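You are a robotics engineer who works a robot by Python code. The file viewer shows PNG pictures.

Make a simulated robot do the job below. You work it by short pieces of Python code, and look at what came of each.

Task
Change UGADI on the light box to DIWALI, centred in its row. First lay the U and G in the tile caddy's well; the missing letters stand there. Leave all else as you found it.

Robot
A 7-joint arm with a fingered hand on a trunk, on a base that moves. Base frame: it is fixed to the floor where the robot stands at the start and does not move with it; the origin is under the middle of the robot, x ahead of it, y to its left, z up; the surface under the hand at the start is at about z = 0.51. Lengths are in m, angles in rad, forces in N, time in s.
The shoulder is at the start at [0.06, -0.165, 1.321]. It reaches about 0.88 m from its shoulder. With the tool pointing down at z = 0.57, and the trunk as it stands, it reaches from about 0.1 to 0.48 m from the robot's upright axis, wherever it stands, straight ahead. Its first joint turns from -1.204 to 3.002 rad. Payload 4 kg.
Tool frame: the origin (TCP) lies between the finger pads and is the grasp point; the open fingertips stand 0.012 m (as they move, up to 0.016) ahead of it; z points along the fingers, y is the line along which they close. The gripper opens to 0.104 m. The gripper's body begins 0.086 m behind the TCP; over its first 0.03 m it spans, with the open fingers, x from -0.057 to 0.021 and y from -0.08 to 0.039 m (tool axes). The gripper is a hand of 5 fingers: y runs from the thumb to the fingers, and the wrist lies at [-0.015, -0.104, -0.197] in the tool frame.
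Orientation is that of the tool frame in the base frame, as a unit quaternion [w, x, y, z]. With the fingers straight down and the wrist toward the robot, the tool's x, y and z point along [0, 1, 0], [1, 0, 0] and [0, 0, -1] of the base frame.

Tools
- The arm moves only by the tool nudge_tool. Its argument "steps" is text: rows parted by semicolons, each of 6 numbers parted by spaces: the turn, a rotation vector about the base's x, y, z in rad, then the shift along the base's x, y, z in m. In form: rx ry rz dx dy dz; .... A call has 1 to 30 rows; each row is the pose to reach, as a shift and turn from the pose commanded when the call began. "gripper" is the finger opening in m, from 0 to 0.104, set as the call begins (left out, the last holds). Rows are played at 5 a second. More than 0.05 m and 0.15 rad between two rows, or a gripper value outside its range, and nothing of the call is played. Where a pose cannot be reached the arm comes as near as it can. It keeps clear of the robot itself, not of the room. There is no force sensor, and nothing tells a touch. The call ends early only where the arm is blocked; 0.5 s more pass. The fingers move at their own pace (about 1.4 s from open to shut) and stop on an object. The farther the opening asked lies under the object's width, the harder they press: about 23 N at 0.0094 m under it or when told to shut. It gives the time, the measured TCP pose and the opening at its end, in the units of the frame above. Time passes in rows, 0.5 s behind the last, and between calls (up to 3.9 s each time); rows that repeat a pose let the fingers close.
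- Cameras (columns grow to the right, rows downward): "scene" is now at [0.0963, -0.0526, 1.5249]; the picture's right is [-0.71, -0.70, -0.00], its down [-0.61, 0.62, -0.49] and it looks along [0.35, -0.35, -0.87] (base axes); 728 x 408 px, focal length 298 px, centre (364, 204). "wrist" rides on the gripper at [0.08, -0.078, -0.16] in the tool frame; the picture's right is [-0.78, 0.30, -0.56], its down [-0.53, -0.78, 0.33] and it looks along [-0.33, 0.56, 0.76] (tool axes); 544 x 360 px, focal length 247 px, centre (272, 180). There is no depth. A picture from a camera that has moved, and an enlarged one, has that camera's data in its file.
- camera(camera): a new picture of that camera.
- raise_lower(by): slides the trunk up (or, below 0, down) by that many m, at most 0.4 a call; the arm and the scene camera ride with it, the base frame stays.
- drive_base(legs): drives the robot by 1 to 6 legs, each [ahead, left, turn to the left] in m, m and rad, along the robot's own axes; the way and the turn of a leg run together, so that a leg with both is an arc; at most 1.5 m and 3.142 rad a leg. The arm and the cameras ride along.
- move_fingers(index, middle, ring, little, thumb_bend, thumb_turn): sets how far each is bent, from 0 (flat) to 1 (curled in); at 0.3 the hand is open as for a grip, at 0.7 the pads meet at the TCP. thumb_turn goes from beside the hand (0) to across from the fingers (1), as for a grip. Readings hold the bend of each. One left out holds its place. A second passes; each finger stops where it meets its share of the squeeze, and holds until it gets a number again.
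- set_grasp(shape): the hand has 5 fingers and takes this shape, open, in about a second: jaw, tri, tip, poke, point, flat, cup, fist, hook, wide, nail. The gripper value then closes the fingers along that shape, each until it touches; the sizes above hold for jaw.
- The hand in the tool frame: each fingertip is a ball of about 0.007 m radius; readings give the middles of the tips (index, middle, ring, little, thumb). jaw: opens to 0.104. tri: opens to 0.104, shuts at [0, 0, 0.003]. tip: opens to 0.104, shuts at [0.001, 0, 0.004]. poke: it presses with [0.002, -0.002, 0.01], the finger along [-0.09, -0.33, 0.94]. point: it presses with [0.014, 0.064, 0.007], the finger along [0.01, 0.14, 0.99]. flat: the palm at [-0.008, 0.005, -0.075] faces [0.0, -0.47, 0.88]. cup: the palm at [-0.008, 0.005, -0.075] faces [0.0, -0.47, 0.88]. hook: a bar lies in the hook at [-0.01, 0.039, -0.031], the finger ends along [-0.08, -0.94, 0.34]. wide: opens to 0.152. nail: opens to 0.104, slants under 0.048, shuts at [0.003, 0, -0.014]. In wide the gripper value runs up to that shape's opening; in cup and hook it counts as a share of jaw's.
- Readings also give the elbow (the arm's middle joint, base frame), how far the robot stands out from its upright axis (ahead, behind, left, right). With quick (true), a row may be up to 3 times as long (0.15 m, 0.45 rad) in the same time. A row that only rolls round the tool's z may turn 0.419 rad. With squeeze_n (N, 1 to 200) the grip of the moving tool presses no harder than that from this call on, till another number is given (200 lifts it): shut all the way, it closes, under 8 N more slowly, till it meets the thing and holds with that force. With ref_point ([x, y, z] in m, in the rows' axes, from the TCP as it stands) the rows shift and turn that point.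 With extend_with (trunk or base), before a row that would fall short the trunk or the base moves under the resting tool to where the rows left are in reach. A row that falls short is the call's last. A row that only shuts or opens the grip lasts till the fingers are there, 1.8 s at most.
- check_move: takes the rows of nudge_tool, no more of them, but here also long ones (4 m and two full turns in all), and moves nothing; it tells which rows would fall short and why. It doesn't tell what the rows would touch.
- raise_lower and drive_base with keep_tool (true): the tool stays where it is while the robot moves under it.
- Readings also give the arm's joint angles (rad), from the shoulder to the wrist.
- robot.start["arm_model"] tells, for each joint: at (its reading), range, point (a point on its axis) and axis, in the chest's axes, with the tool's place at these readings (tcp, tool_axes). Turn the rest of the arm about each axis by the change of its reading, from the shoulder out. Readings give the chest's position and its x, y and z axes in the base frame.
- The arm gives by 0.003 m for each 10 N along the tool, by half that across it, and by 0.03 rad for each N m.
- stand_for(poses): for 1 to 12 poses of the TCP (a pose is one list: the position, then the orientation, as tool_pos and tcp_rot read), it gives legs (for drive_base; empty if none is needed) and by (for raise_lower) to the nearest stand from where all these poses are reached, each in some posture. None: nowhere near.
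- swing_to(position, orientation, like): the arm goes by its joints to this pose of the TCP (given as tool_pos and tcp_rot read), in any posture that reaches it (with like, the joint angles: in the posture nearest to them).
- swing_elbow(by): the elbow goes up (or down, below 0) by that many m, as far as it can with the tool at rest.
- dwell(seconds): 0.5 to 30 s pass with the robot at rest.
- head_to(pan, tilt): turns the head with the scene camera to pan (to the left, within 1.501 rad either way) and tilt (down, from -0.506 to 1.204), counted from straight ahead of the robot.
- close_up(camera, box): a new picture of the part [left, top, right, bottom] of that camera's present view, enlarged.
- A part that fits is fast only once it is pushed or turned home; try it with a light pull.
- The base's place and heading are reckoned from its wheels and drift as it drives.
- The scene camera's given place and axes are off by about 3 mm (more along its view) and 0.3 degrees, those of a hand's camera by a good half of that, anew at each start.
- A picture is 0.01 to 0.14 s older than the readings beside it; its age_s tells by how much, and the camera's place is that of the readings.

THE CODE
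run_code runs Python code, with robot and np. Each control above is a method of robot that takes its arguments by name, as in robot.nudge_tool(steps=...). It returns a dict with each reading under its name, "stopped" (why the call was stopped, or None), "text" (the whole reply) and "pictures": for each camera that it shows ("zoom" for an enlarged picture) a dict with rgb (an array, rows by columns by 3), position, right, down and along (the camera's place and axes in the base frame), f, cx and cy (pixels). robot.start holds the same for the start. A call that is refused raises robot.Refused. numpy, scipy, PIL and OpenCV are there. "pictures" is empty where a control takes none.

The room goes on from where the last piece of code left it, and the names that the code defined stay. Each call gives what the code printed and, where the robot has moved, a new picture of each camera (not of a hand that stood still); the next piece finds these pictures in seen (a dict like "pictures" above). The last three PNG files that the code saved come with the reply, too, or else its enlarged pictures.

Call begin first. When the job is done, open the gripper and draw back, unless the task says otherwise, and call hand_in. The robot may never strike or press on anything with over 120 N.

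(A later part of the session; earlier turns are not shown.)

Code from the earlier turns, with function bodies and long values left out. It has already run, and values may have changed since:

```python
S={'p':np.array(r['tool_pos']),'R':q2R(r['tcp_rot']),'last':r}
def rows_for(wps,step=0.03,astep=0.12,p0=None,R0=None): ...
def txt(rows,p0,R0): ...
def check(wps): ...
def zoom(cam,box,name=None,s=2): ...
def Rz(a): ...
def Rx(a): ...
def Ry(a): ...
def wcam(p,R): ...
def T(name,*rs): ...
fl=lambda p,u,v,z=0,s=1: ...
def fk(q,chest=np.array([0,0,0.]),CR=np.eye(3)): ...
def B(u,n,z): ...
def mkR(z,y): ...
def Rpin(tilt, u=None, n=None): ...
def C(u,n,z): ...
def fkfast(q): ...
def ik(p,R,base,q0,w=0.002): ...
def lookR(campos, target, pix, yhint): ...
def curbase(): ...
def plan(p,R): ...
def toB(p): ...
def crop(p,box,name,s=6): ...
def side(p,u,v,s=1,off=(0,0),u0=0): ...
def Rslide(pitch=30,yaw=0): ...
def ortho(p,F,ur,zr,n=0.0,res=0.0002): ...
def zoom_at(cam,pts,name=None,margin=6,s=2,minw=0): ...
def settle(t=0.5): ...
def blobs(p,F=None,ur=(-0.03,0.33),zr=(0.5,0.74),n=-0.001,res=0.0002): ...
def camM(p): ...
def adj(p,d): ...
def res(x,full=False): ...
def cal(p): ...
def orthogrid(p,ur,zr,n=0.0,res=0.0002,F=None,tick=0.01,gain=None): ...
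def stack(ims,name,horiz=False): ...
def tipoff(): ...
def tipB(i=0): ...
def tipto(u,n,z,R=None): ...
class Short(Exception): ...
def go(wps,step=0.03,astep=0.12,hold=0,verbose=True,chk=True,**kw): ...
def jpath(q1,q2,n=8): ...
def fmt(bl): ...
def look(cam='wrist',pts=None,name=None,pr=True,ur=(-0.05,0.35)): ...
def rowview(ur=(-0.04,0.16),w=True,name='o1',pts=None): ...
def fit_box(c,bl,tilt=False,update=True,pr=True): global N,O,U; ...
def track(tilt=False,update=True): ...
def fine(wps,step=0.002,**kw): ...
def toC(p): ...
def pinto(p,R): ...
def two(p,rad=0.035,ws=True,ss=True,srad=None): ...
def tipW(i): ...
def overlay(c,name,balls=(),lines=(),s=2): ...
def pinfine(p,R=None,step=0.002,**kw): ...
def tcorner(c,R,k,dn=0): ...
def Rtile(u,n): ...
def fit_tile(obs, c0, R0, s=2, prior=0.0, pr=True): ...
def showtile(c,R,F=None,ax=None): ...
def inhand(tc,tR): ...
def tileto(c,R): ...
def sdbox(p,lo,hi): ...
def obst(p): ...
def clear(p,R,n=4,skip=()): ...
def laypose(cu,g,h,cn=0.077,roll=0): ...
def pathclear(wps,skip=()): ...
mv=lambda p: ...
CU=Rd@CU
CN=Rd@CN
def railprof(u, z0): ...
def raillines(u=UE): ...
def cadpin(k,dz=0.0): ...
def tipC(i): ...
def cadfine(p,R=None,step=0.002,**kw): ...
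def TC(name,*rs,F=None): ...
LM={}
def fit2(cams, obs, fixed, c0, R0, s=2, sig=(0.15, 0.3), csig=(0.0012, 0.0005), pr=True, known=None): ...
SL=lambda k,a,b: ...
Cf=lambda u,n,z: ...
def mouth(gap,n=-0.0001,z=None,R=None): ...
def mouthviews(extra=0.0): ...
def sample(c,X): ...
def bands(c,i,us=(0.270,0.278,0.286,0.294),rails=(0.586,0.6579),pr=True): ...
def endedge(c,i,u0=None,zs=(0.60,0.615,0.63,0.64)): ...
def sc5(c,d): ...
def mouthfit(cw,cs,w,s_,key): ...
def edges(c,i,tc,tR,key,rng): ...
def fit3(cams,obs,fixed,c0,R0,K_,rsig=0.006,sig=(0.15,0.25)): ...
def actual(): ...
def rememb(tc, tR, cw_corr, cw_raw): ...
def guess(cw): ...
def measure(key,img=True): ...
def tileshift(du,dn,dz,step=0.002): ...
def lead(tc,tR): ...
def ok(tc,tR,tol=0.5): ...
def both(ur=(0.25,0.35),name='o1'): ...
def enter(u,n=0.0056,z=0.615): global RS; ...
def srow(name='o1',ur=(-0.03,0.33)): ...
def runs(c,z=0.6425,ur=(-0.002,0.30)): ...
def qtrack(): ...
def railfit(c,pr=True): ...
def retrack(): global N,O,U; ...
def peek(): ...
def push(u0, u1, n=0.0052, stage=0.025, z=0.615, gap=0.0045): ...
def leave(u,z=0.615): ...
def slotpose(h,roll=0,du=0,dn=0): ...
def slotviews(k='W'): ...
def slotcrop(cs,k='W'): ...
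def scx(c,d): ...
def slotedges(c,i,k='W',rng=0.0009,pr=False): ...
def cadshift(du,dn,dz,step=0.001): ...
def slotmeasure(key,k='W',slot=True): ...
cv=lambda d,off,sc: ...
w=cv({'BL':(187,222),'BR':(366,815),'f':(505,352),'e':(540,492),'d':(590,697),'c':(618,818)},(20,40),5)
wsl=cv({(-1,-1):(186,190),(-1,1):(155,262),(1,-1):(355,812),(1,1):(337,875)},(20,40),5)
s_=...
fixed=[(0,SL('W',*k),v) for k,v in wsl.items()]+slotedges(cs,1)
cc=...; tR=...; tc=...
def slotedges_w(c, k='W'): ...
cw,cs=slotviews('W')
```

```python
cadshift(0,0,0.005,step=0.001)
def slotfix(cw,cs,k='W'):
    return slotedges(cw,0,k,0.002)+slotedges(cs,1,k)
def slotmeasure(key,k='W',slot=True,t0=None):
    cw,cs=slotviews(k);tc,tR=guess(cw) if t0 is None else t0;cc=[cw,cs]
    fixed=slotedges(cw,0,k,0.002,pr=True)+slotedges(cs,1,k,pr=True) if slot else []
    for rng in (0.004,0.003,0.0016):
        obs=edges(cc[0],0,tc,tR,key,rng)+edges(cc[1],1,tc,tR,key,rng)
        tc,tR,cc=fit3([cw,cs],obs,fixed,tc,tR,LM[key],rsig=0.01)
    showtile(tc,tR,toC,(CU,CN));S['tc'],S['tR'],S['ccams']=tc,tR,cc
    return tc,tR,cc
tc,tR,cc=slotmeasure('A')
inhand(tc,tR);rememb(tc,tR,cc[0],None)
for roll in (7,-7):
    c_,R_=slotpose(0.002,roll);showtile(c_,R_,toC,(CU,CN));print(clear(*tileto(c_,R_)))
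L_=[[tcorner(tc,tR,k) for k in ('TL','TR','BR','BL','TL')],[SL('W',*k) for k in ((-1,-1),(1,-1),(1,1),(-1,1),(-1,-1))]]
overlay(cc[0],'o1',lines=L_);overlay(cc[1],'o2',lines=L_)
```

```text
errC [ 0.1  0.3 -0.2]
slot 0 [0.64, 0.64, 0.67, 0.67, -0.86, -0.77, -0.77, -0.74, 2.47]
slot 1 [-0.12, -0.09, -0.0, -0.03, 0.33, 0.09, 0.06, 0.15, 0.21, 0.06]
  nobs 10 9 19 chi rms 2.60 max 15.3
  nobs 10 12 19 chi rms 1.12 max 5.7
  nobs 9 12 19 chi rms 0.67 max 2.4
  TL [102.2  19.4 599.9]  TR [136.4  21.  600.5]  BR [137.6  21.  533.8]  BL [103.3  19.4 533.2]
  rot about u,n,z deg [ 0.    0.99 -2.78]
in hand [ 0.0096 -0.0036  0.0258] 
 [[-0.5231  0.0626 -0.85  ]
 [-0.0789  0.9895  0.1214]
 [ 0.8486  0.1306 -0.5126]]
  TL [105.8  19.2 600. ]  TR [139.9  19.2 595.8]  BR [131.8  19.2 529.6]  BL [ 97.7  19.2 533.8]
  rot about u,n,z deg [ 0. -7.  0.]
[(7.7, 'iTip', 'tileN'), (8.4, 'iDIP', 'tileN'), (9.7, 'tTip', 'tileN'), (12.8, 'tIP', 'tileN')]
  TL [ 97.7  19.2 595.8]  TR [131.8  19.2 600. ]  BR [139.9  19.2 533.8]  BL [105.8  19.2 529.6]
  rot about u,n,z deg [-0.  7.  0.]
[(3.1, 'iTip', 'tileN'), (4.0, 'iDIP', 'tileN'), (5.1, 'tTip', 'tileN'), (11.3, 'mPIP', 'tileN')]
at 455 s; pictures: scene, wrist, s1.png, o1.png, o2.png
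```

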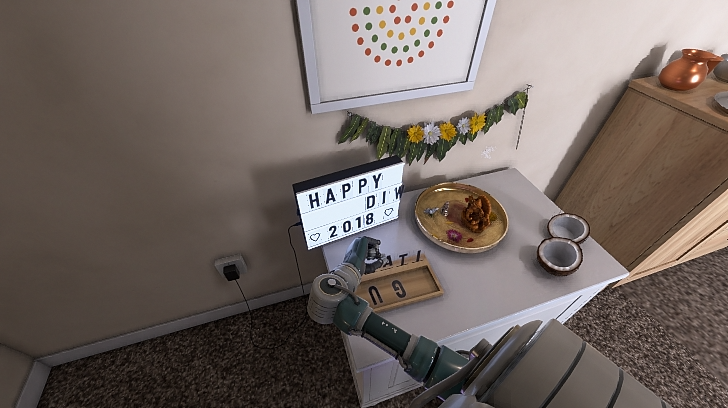

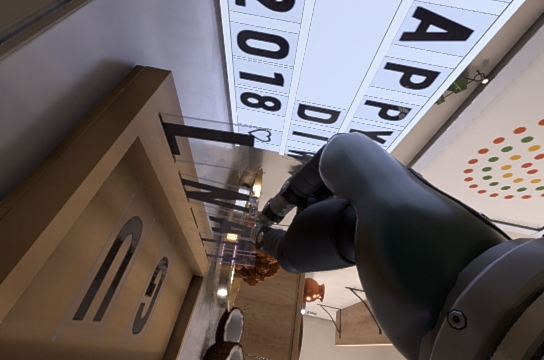

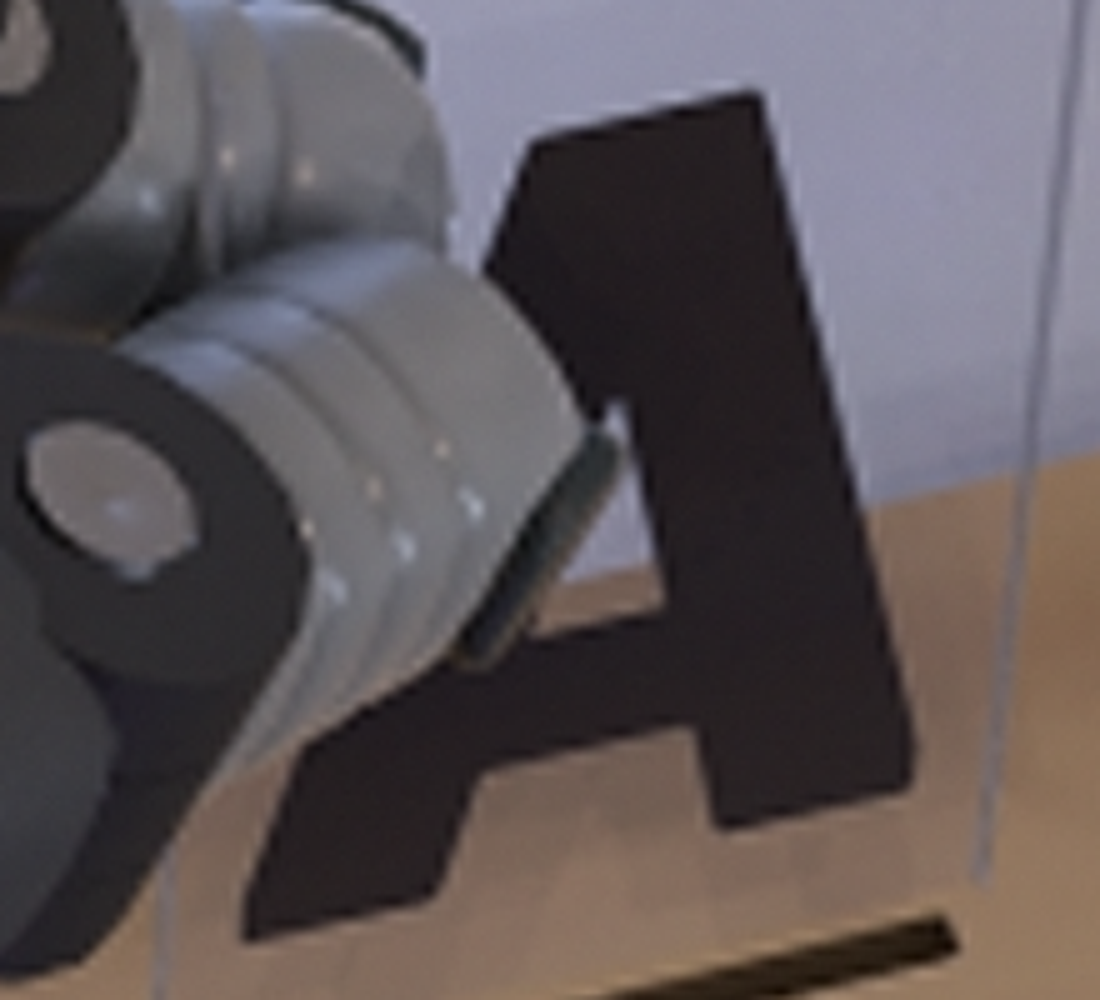

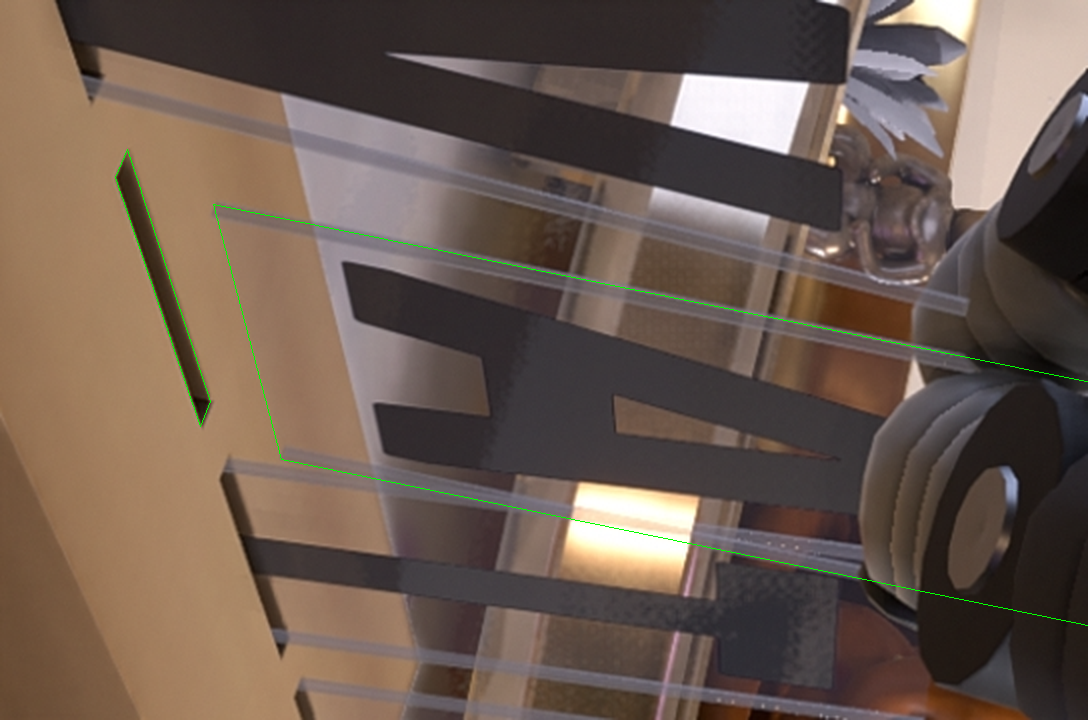

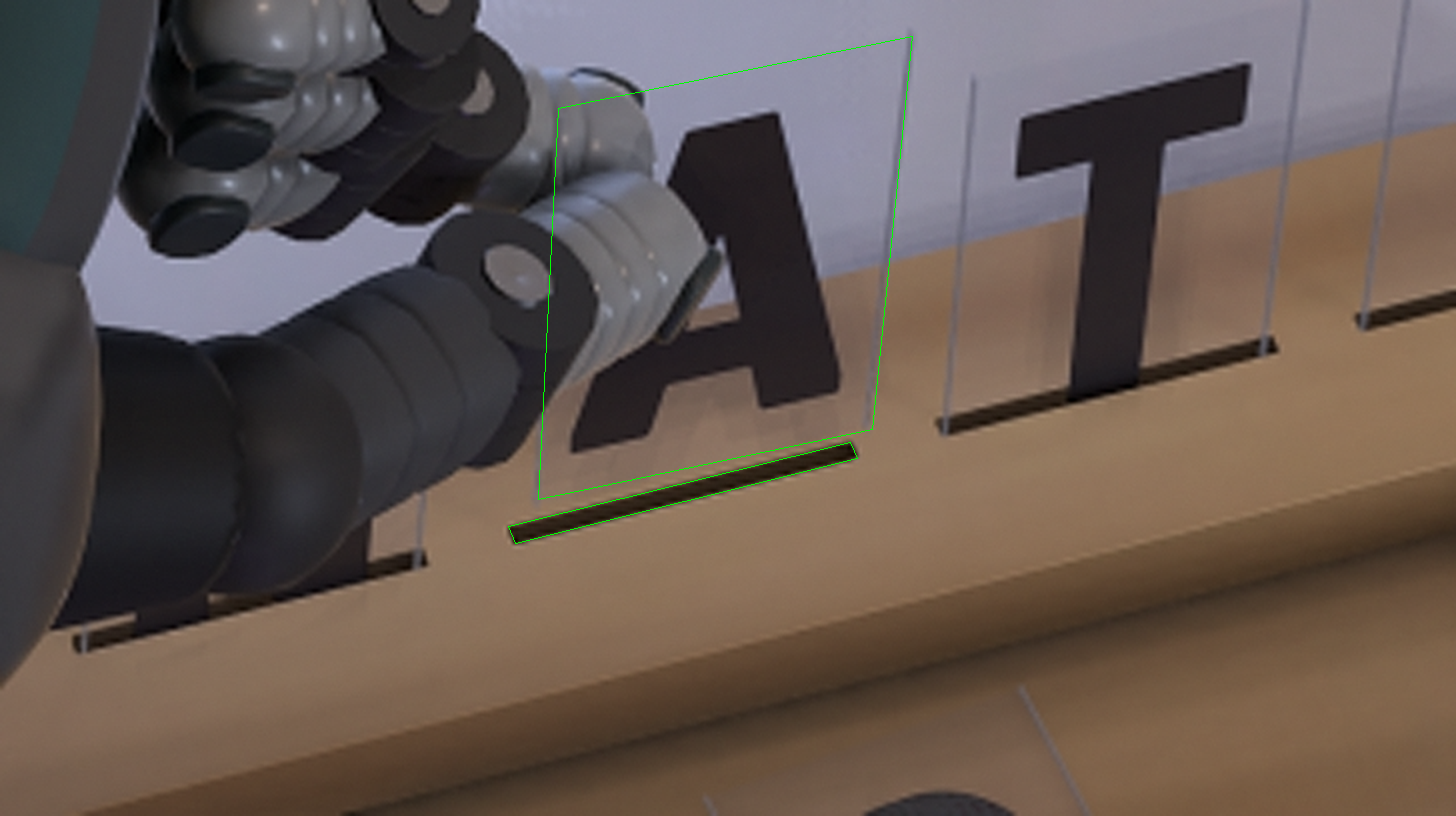

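```python
def refit(cams,tc,tR,key,w,s_,fixed):
    obs=edges(S['ccams'][0],0,tc,tR,key,0.0016)+edges(S['ccams'][1],1,tc,tR,key,0.0016)
    obs+=[(0,k,v) for k,v in w.items()]+[(1,k,v) for k,v in s_.items()]
    tc,tR,cc,K_=fit2(cams,obs,fixed,tc,tR,known={k:v for k,v in LM[key].items() if len(k)==1})
    return tc,tR,cc
cw,cs=cc
tc,tR,cc=refit([cw,cs],tc,tR,'A',{'BL':(214,211),'BR':(281,452)},{'BL':(537,501),'BR':(866,431),'TR':(910,32)},slotedges(cw,0,'W')+slotedges(cs,1))
showtile(tc,tR,toC,(CU,CN))
inhand(tc,tR);rememb(tc,tR,cc[0],None)
go([tileto(*slotpose(0.004,7))],step=0.002,astep=0.02,verbose=False)
go([tileto(*slotpose(0.0015,7))],step=0.001,verbose=False);settle(0.8)
tc,tR,cc=slotmeasure('A')
L_=[[tcorner(tc,tR,k) for k in ('TL','TR','BR','BL','TL')],[SL('W',*k) for k in ((-1,-1),(1,-1),(1,1),(-1,1),(-1,-1))]]
overlay(cc[0],'o1',lines=L_);slotcrop(cc[1])
```

```text
chi [-1.8 -0.7  0.1 -0.2 -0.4 -0.4 -1.1 -1.2 -1.2  0.3  0.2 -0.4 -0.8 -0.9
 -1.1  0.  -0.1 -0.7 -0.8 -1.5 -0.6 -0.2 -1.8 -0.1  1.3 -0.3  0.5  0.5
 -0.5  1.   0.5  0.3  0.2  0.3  0.2 -0.3  0.3  0.1  0.3  0.  -0.1  0.1
 -0.  -0.3 -0.2 -0.5  0.1  0.1 -0.2 -0.3 -0.7]
cam corr [-0.1 -0.   0.5  0.  -0.5 -0.4  0.   0.   0.1  0.  -0.   0. ] sd mm [0.14 0.27 0.15] deg [0.23 0.16 0.3 ]
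  TL [102.3  19.5 600. ]  TR [136.6  20.6 600.3]  BR [137.2  20.8 533.6]  BL [102.9  19.7 533.3]
  rot about u,n,z deg [-0.17  0.47 -1.77]
in hand [ 0.0096 -0.0036  0.0257] 
 [[-0.5141  0.0744 -0.8545]
 [-0.0626  0.9903  0.1239]
 [ 0.8554  0.1172 -0.5045]]
slot 0 [0.85, 0.88, 0.94, 0.85, -0.23, -1.04, -0.98, -0.92, -0.89, 0.43]
slot 1 [-0.12, -0.06, -0.06, -0.03, 0.39, 0.06, 0.09, 0.15, 0.21, -0.0]
  nobs 11 14 20 chi rms 3.57 max 14.2
  nobs 10 12 20 chi rms 0.55 max 2.5
  nobs 11 12 20 chi rms 0.64 max 2.2
  TL [105.8  18.  599.9]  TR [139.8  18.2 595.2]  BR [130.8  20.2 529.2]  BL [ 96.8  20.  533.8]
  rot about u,n,z deg [-1.74 -7.79 -0.09]
at 458 s; pictures: scene, wrist, w1.png, o1.png, s1.png
```

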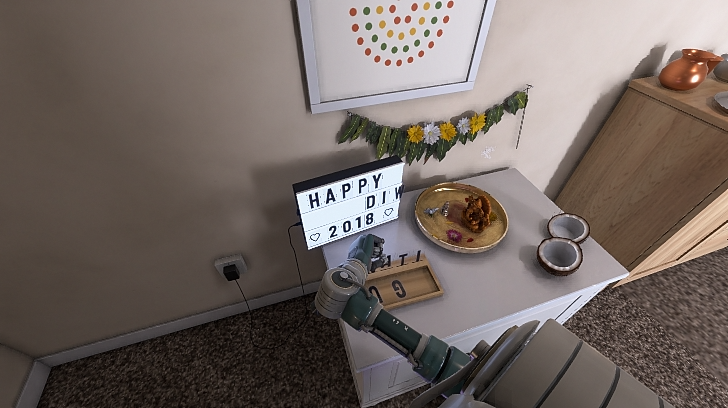

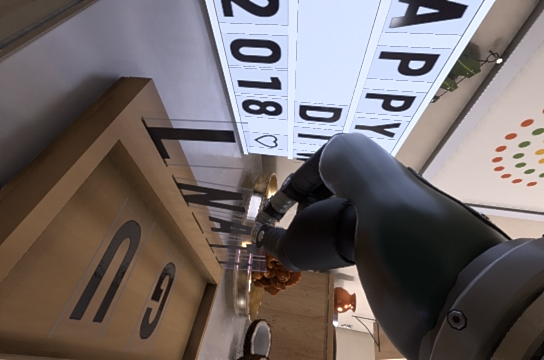

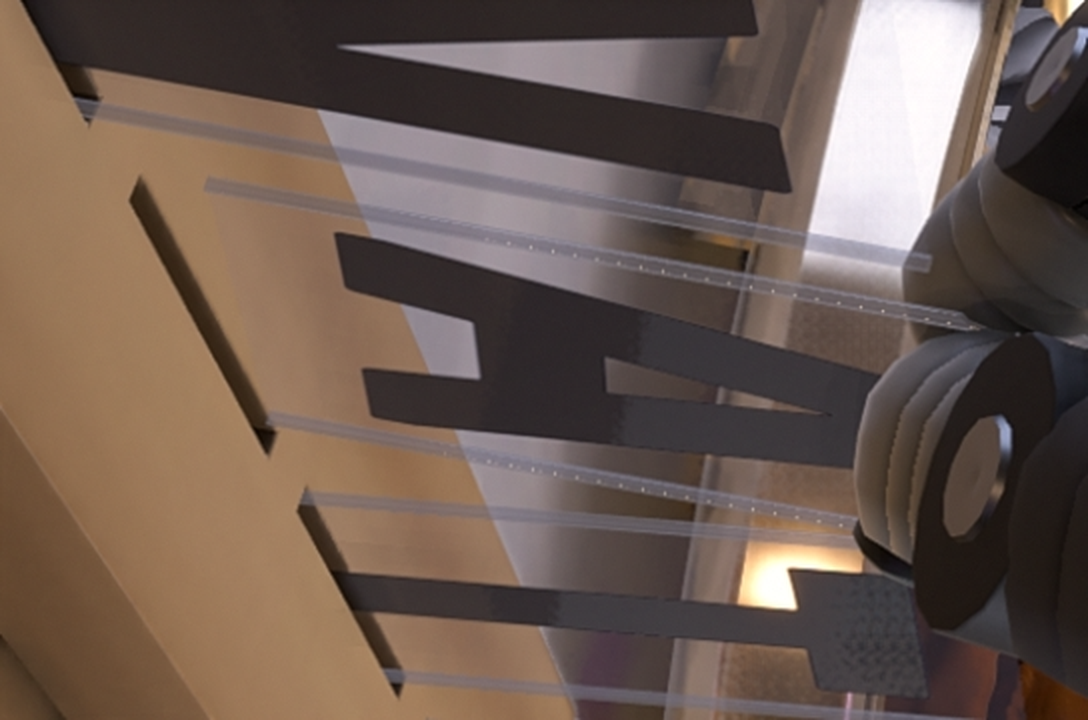

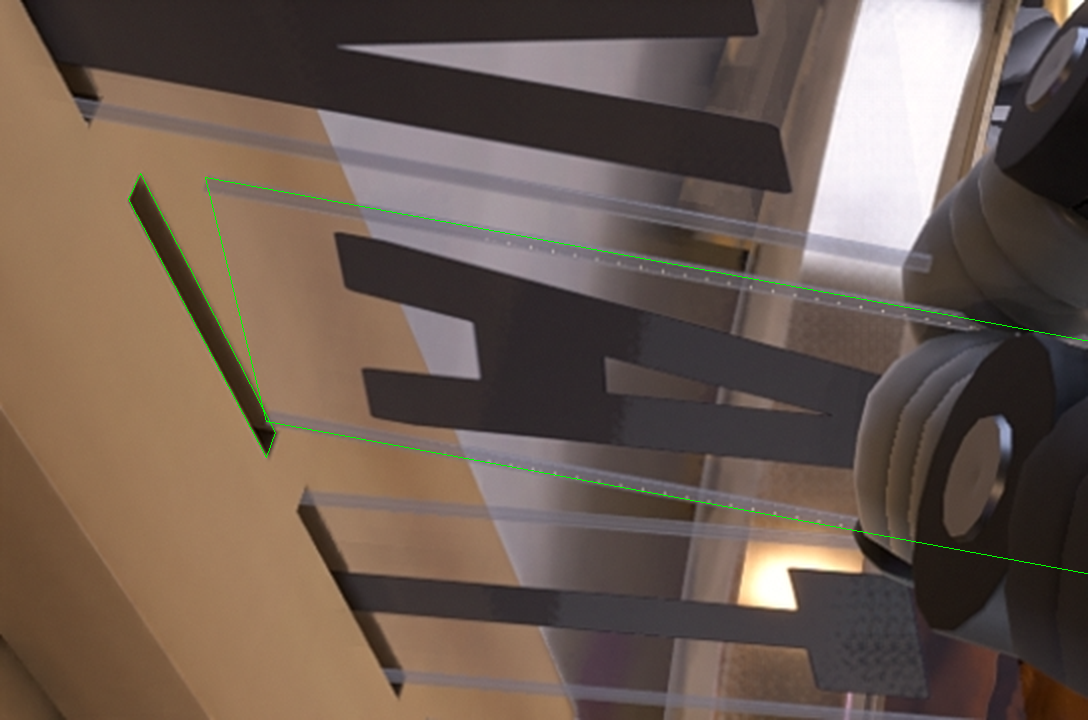

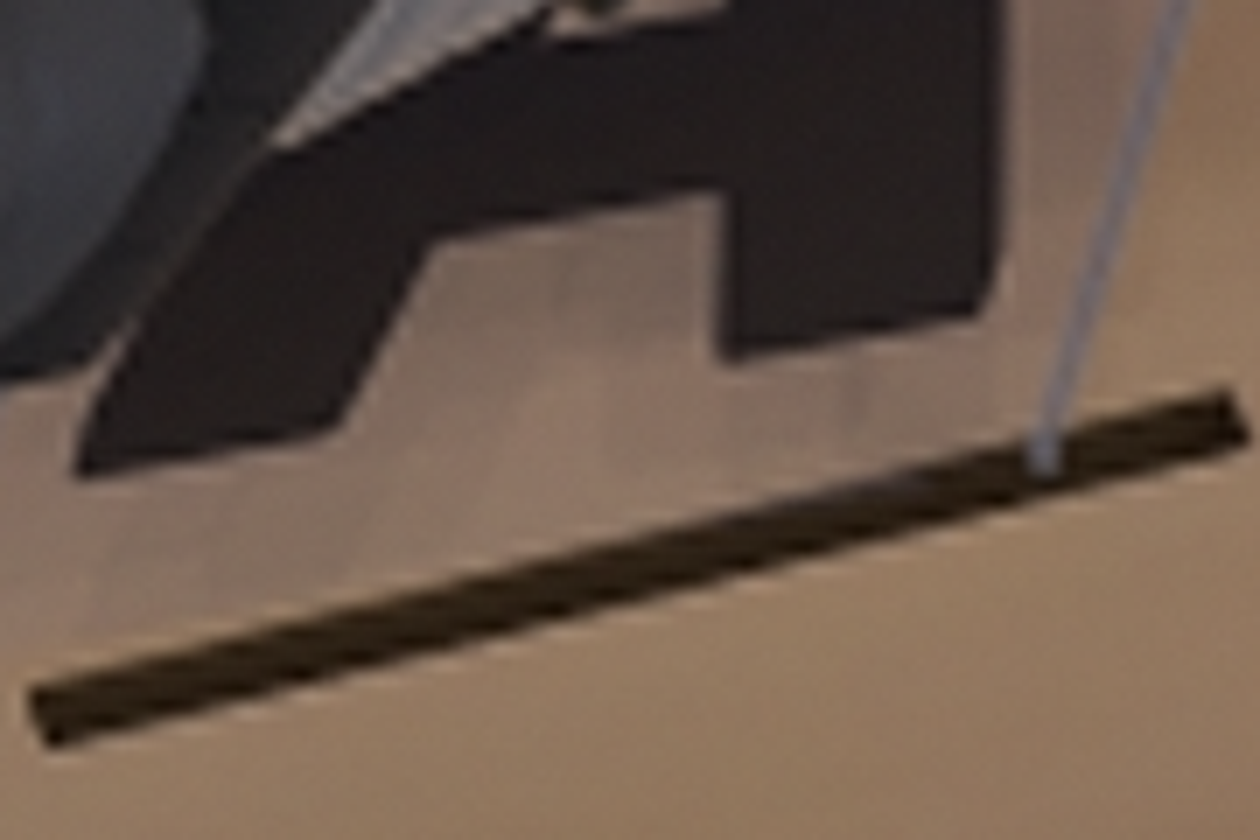

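```python
cw,cs=cc
tc,tR,cc=refit([cw,cs],tc,tR,'A',{'BL':(207,185),'BR':(268,419)},scx(cs,{'BR':(1043,470)}),slotedges(cw,0,'W')+slotedges(cs,1))
showtile(tc,tR,toC,(CU,CN));print(tipC(0),tipC(4))
```

```text
chi [-0.6 -0.9 -0.2 -0.  -0.  -0.6 -0.6 -1.  -1.  -0.9  0.1  0.   0.5  0.
 -0.3 -0.6  0.2  0.1 -0.4 -0.5 -1.   1.5 -0.6 -1.4 -0.5  0.8  0.5  0.1
  0.1  0.2  0.1  0.1 -0.2  0.1  0.  -0.1 -0.1  0.  -0.  -0.2 -0.1 -0.4
 -0.5  0.3  0.2 -0.1 -0.2 -0.8]
cam corr [-0.   0.2  0.2  0.1 -0.   2.2 -0.  -0.   0.  -0.   0.  -0. ] sd mm [0.14 0.31 0.19] deg [0.27 0.19 0.3 ]
  TL [106.1  18.  600. ]  TR [140.   17.8 595.2]  BR [130.6  20.2 529.2]  BL [ 96.6  20.4 534. ]
  rot about u,n,z deg [-2.01 -8.14  0.54]
[105.6  13.2 584.4] [106.4  24.2 584.5]
at 458 s; pictures: none, as the robot has not moved
```

```python
rememb(tc,tR,cc[0],None)
cadshift(0.002,-0.0009,-0.0008,step=0.0006)
tc,tR,cc=slotmeasure('A');print(tipC(0),tipC(4))
slotcrop(cc[1])
```

```text
errC [-0.8  0.8 -0.8]
slot 0 [1.42, 1.42, 1.48, 1.42, -1.55, -1.49, -1.46, -1.43]
slot 1 [-0.09, -0.03, -0.0, -0.0, 0.39, 0.03, 0.06, 0.12, 0.18, -0.0]
  nobs 11 14 18 chi rms 3.59 max 15.3
  nobs 11 12 18 chi rms 0.52 max 1.9
  nobs 11 12 18 chi rms 0.58 max 2.5
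  TL [107.4  17.9 599.7]  TR [141.4  18.  595.1]  BR [132.3  20.1 529. ]  BL [ 98.3  20.  533.7]
  rot about u,n,z deg [-1.81 -7.79 -0.03]
[107.   13.4 582.8] [107.8  24.4 582.9]
at 460 s; pictures: scene, wrist, w1.png, s1.png
```

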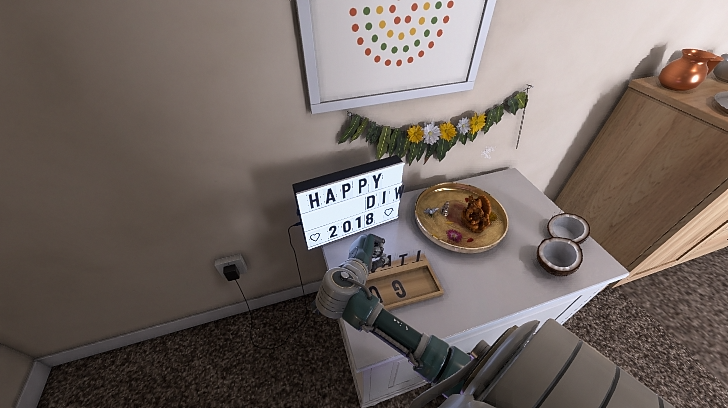

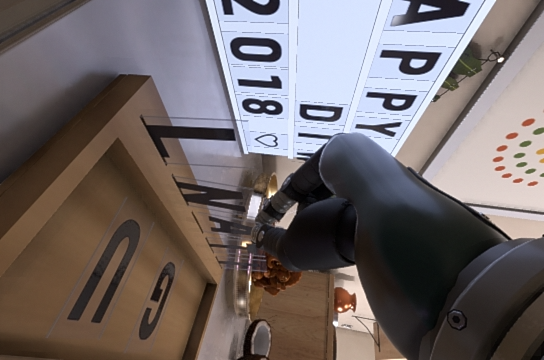

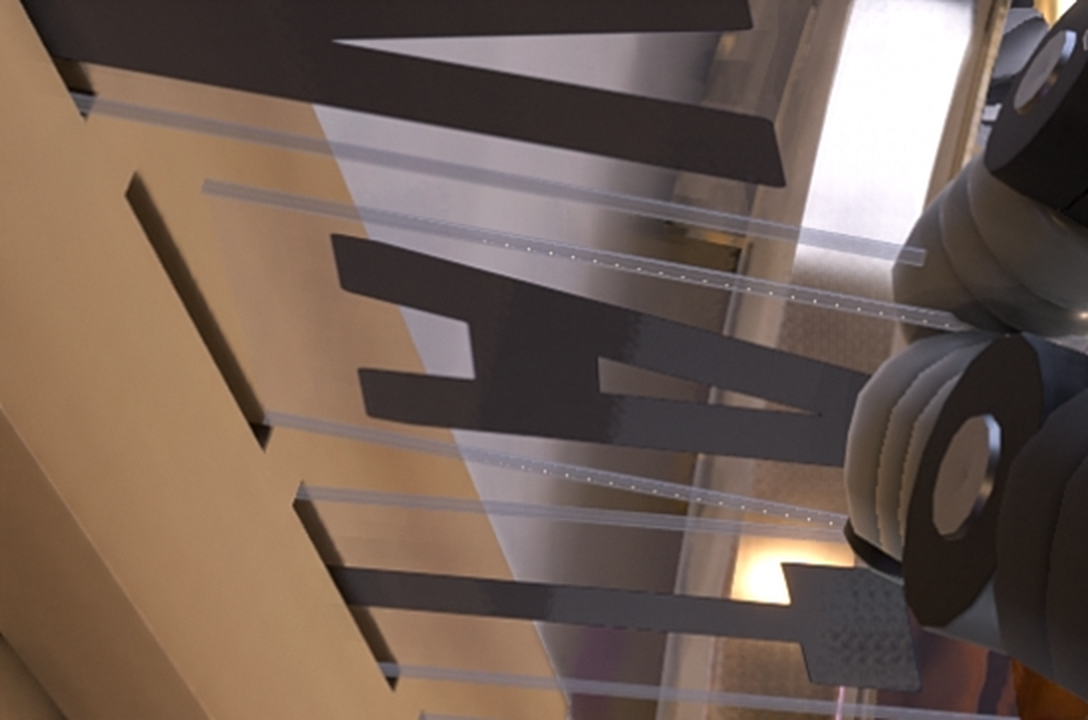

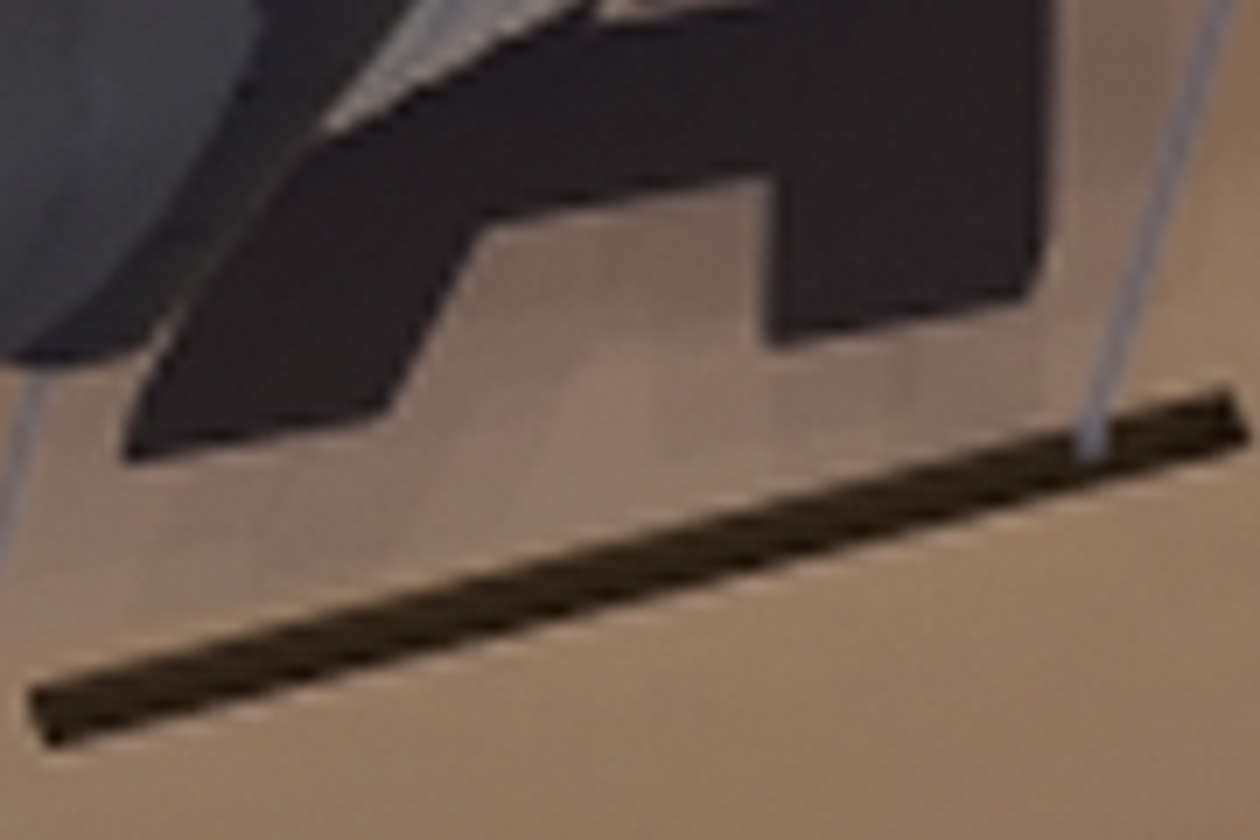

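```python
rememb(tc,tR,cc[0],None)
cadshift(0.0005,-0.0007,-0.0006,step=0.0006)
tc,tR,cc=slotmeasure('A');print(tipC(0),tipC(4))
slotcrop(cc[1])
```

```text
errC [-0.5  0.6 -1.4]
slot 0 [1.48, 1.54, 1.57, 1.6, -1.64, -1.61, -1.55, -1.52]
slot 1 [-0.12, -0.06, -0.0, -0.03, 0.39, 0.06, 0.09, 0.12, 0.21, -0.0]
  nobs 11 14 18 chi rms 3.50 max 14.9
  nobs 10 12 18 chi rms 0.50 max 2.1
  nobs 11 12 18 chi rms 0.58 max 2.2
  TL [107.8  17.1 599. ]  TR [141.8  17.1 594.3]  BR [132.7  19.2 528.3]  BL [ 98.7  19.1 532.9]
  rot about u,n,z deg [-1.77 -7.81  0.06]
[107.8  12.5 581.6] [108.6  23.5 581.7]
at 461 s; pictures: scene, wrist, w1.png, s1.png
```

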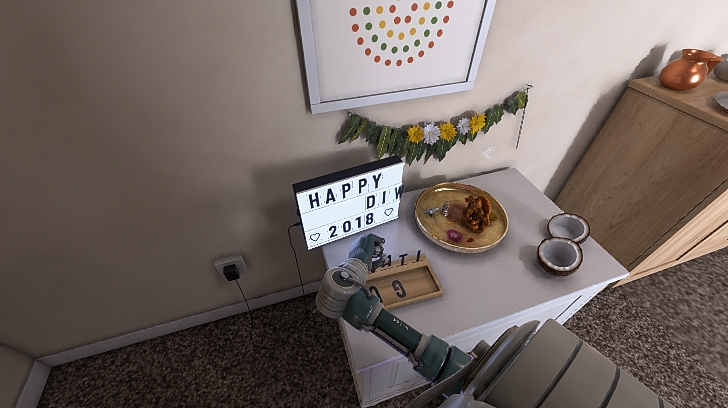

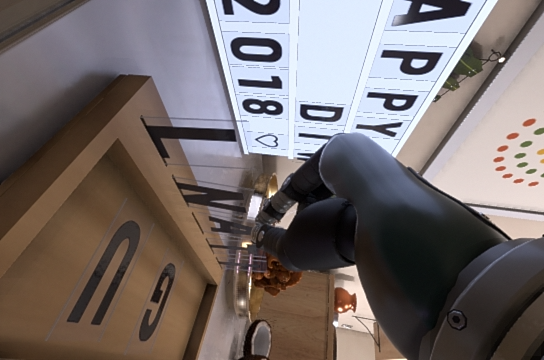

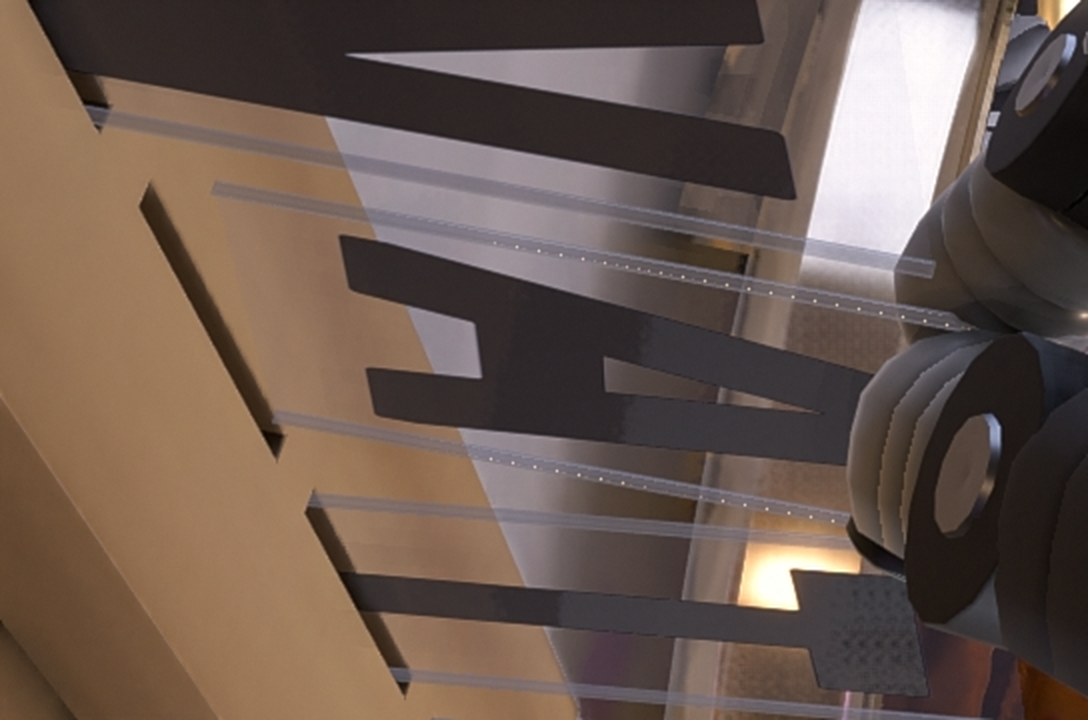

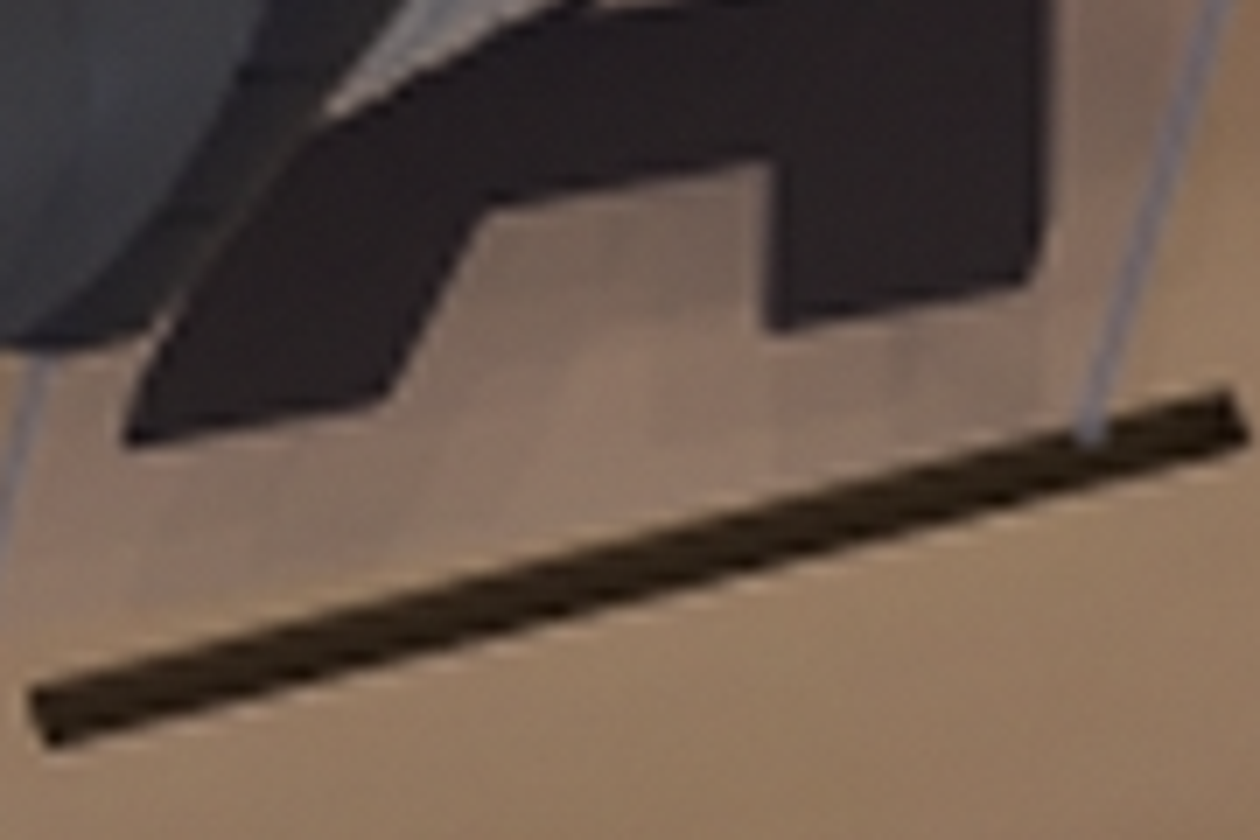

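```python
rememb(tc,tR,cc[0],None)
cadshift(0.0005,0.0001,-0.002,step=0.0005)
tc,tR,cc=slotmeasure('A');print(tipC(0),tipC(4))
slotcrop(cc[1])
```

```text
errC [ 0.8  0.4 -0.9]
slot 0 [1.72, 1.75, 1.81, 0.85, -1.85, -1.85, -1.82, -1.76]
slot 1 [-0.09, -0.06, -0.0, 0.06, 0.39, 0.06, 0.06, 0.12, 0.18, 0.03]
  nobs 11 14 18 chi rms 3.57 max 15.6
  nobs 11 12 18 chi rms 1.55 max 8.1
  nobs 11 12 18 chi rms 0.90 max 4.3
  TL [108.8  17.6 596.5]  TR [142.8  17.9 592. ]  BR [133.9  20.  525.9]  BL [ 99.9  19.7 530.5]
  rot about u,n,z deg [-1.84 -7.68 -0.38]
[109.6  12.4 580.1] [110.4  23.4 580.2]
at 463 s; pictures: scene, wrist, w1.png, s1.png
```

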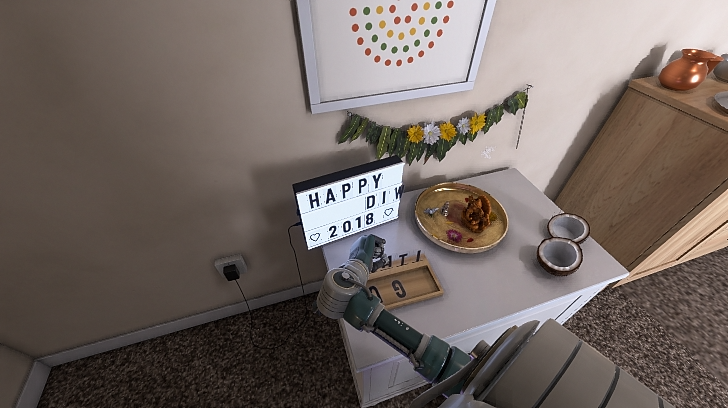

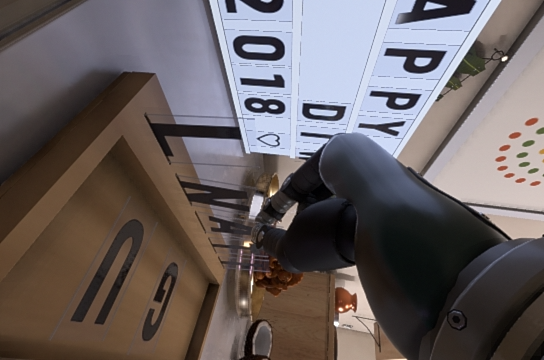

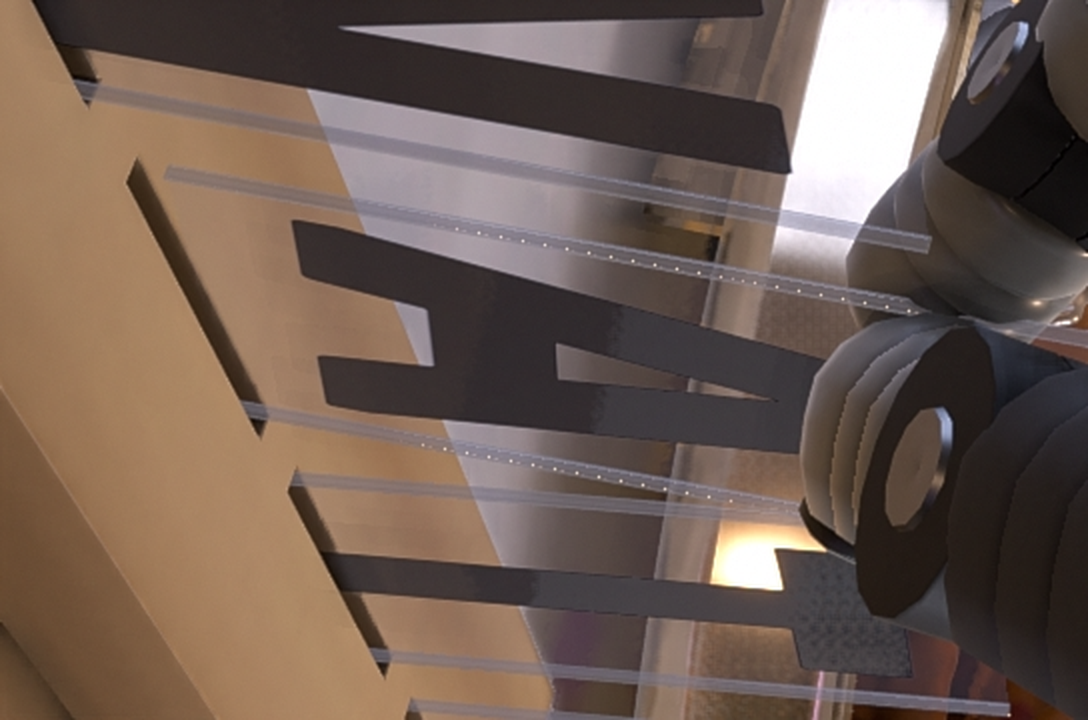

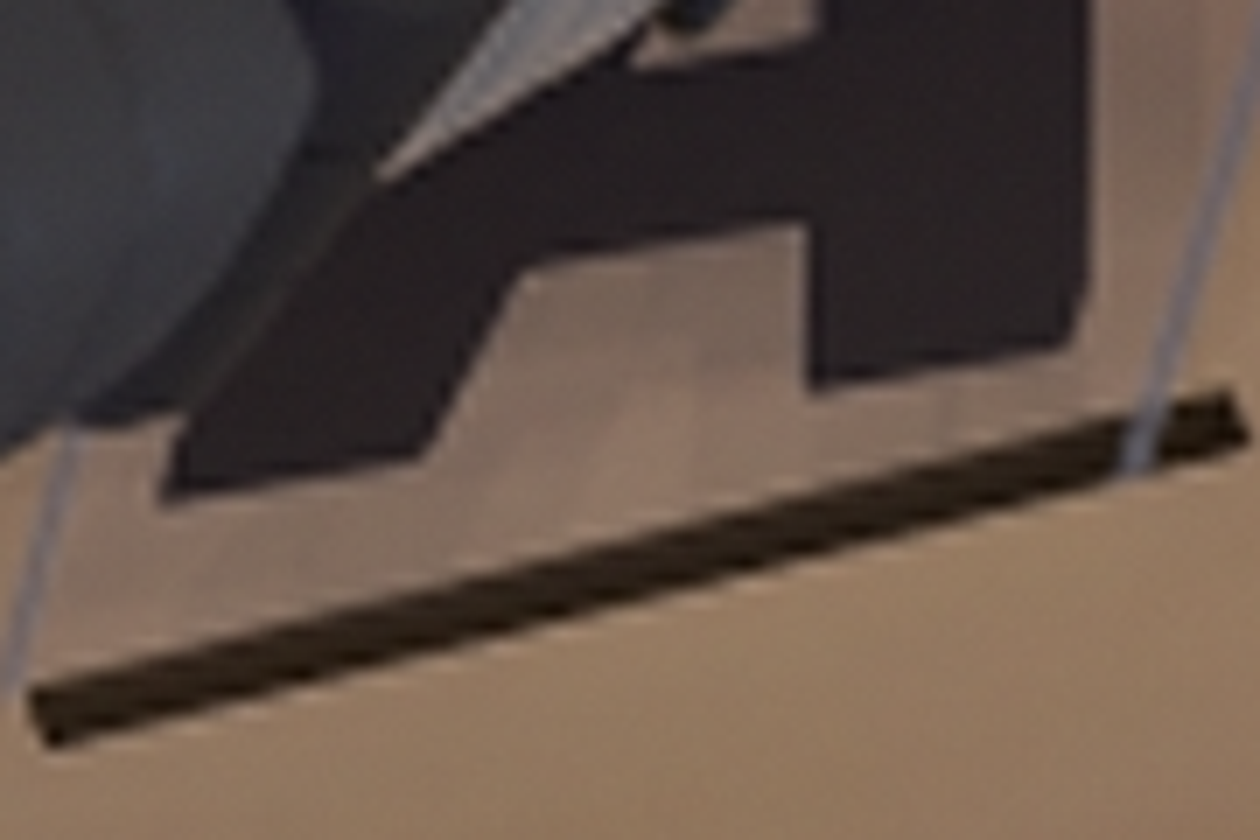

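```python
rememb(tc,tR,cc[0],None)
cadshift(0.0017,-0.0002,-0.0018,step=0.0005)
tc,tR,cc=slotmeasure('A');print(tipC(0),tipC(4))
slotcrop(cc[1])
```

```text
errC [ 1.2 -0.3 -0.4]
slot 0 [0.1, 0.16, 0.22, 0.25, 1.63, -0.35, -0.23, -0.2, -0.17, -0.83]
slot 1 [-0.09, -0.03, -0.0, 0.03, 0.36, -0.0, 0.06, 0.12, 0.18, 0.03]
  nobs 11 14 20 chi rms 2.53 max 10.3
  nobs 11 12 20 chi rms 1.40 max 7.8
  nobs 11 11 20 chi rms 0.75 max 3.8
  TL [110.2  16.3 594.8]  TR [144.2  16.8 590.2]  BR [135.1  19.1 524.1]  BL [101.1  18.6 528.8]
  rot about u,n,z deg [-2.   -7.79 -0.72]
[111.7  11.5 578.8] [112.5  22.5 578.9]
at 465 s; pictures: scene, wrist, w1.png, s1.png
```

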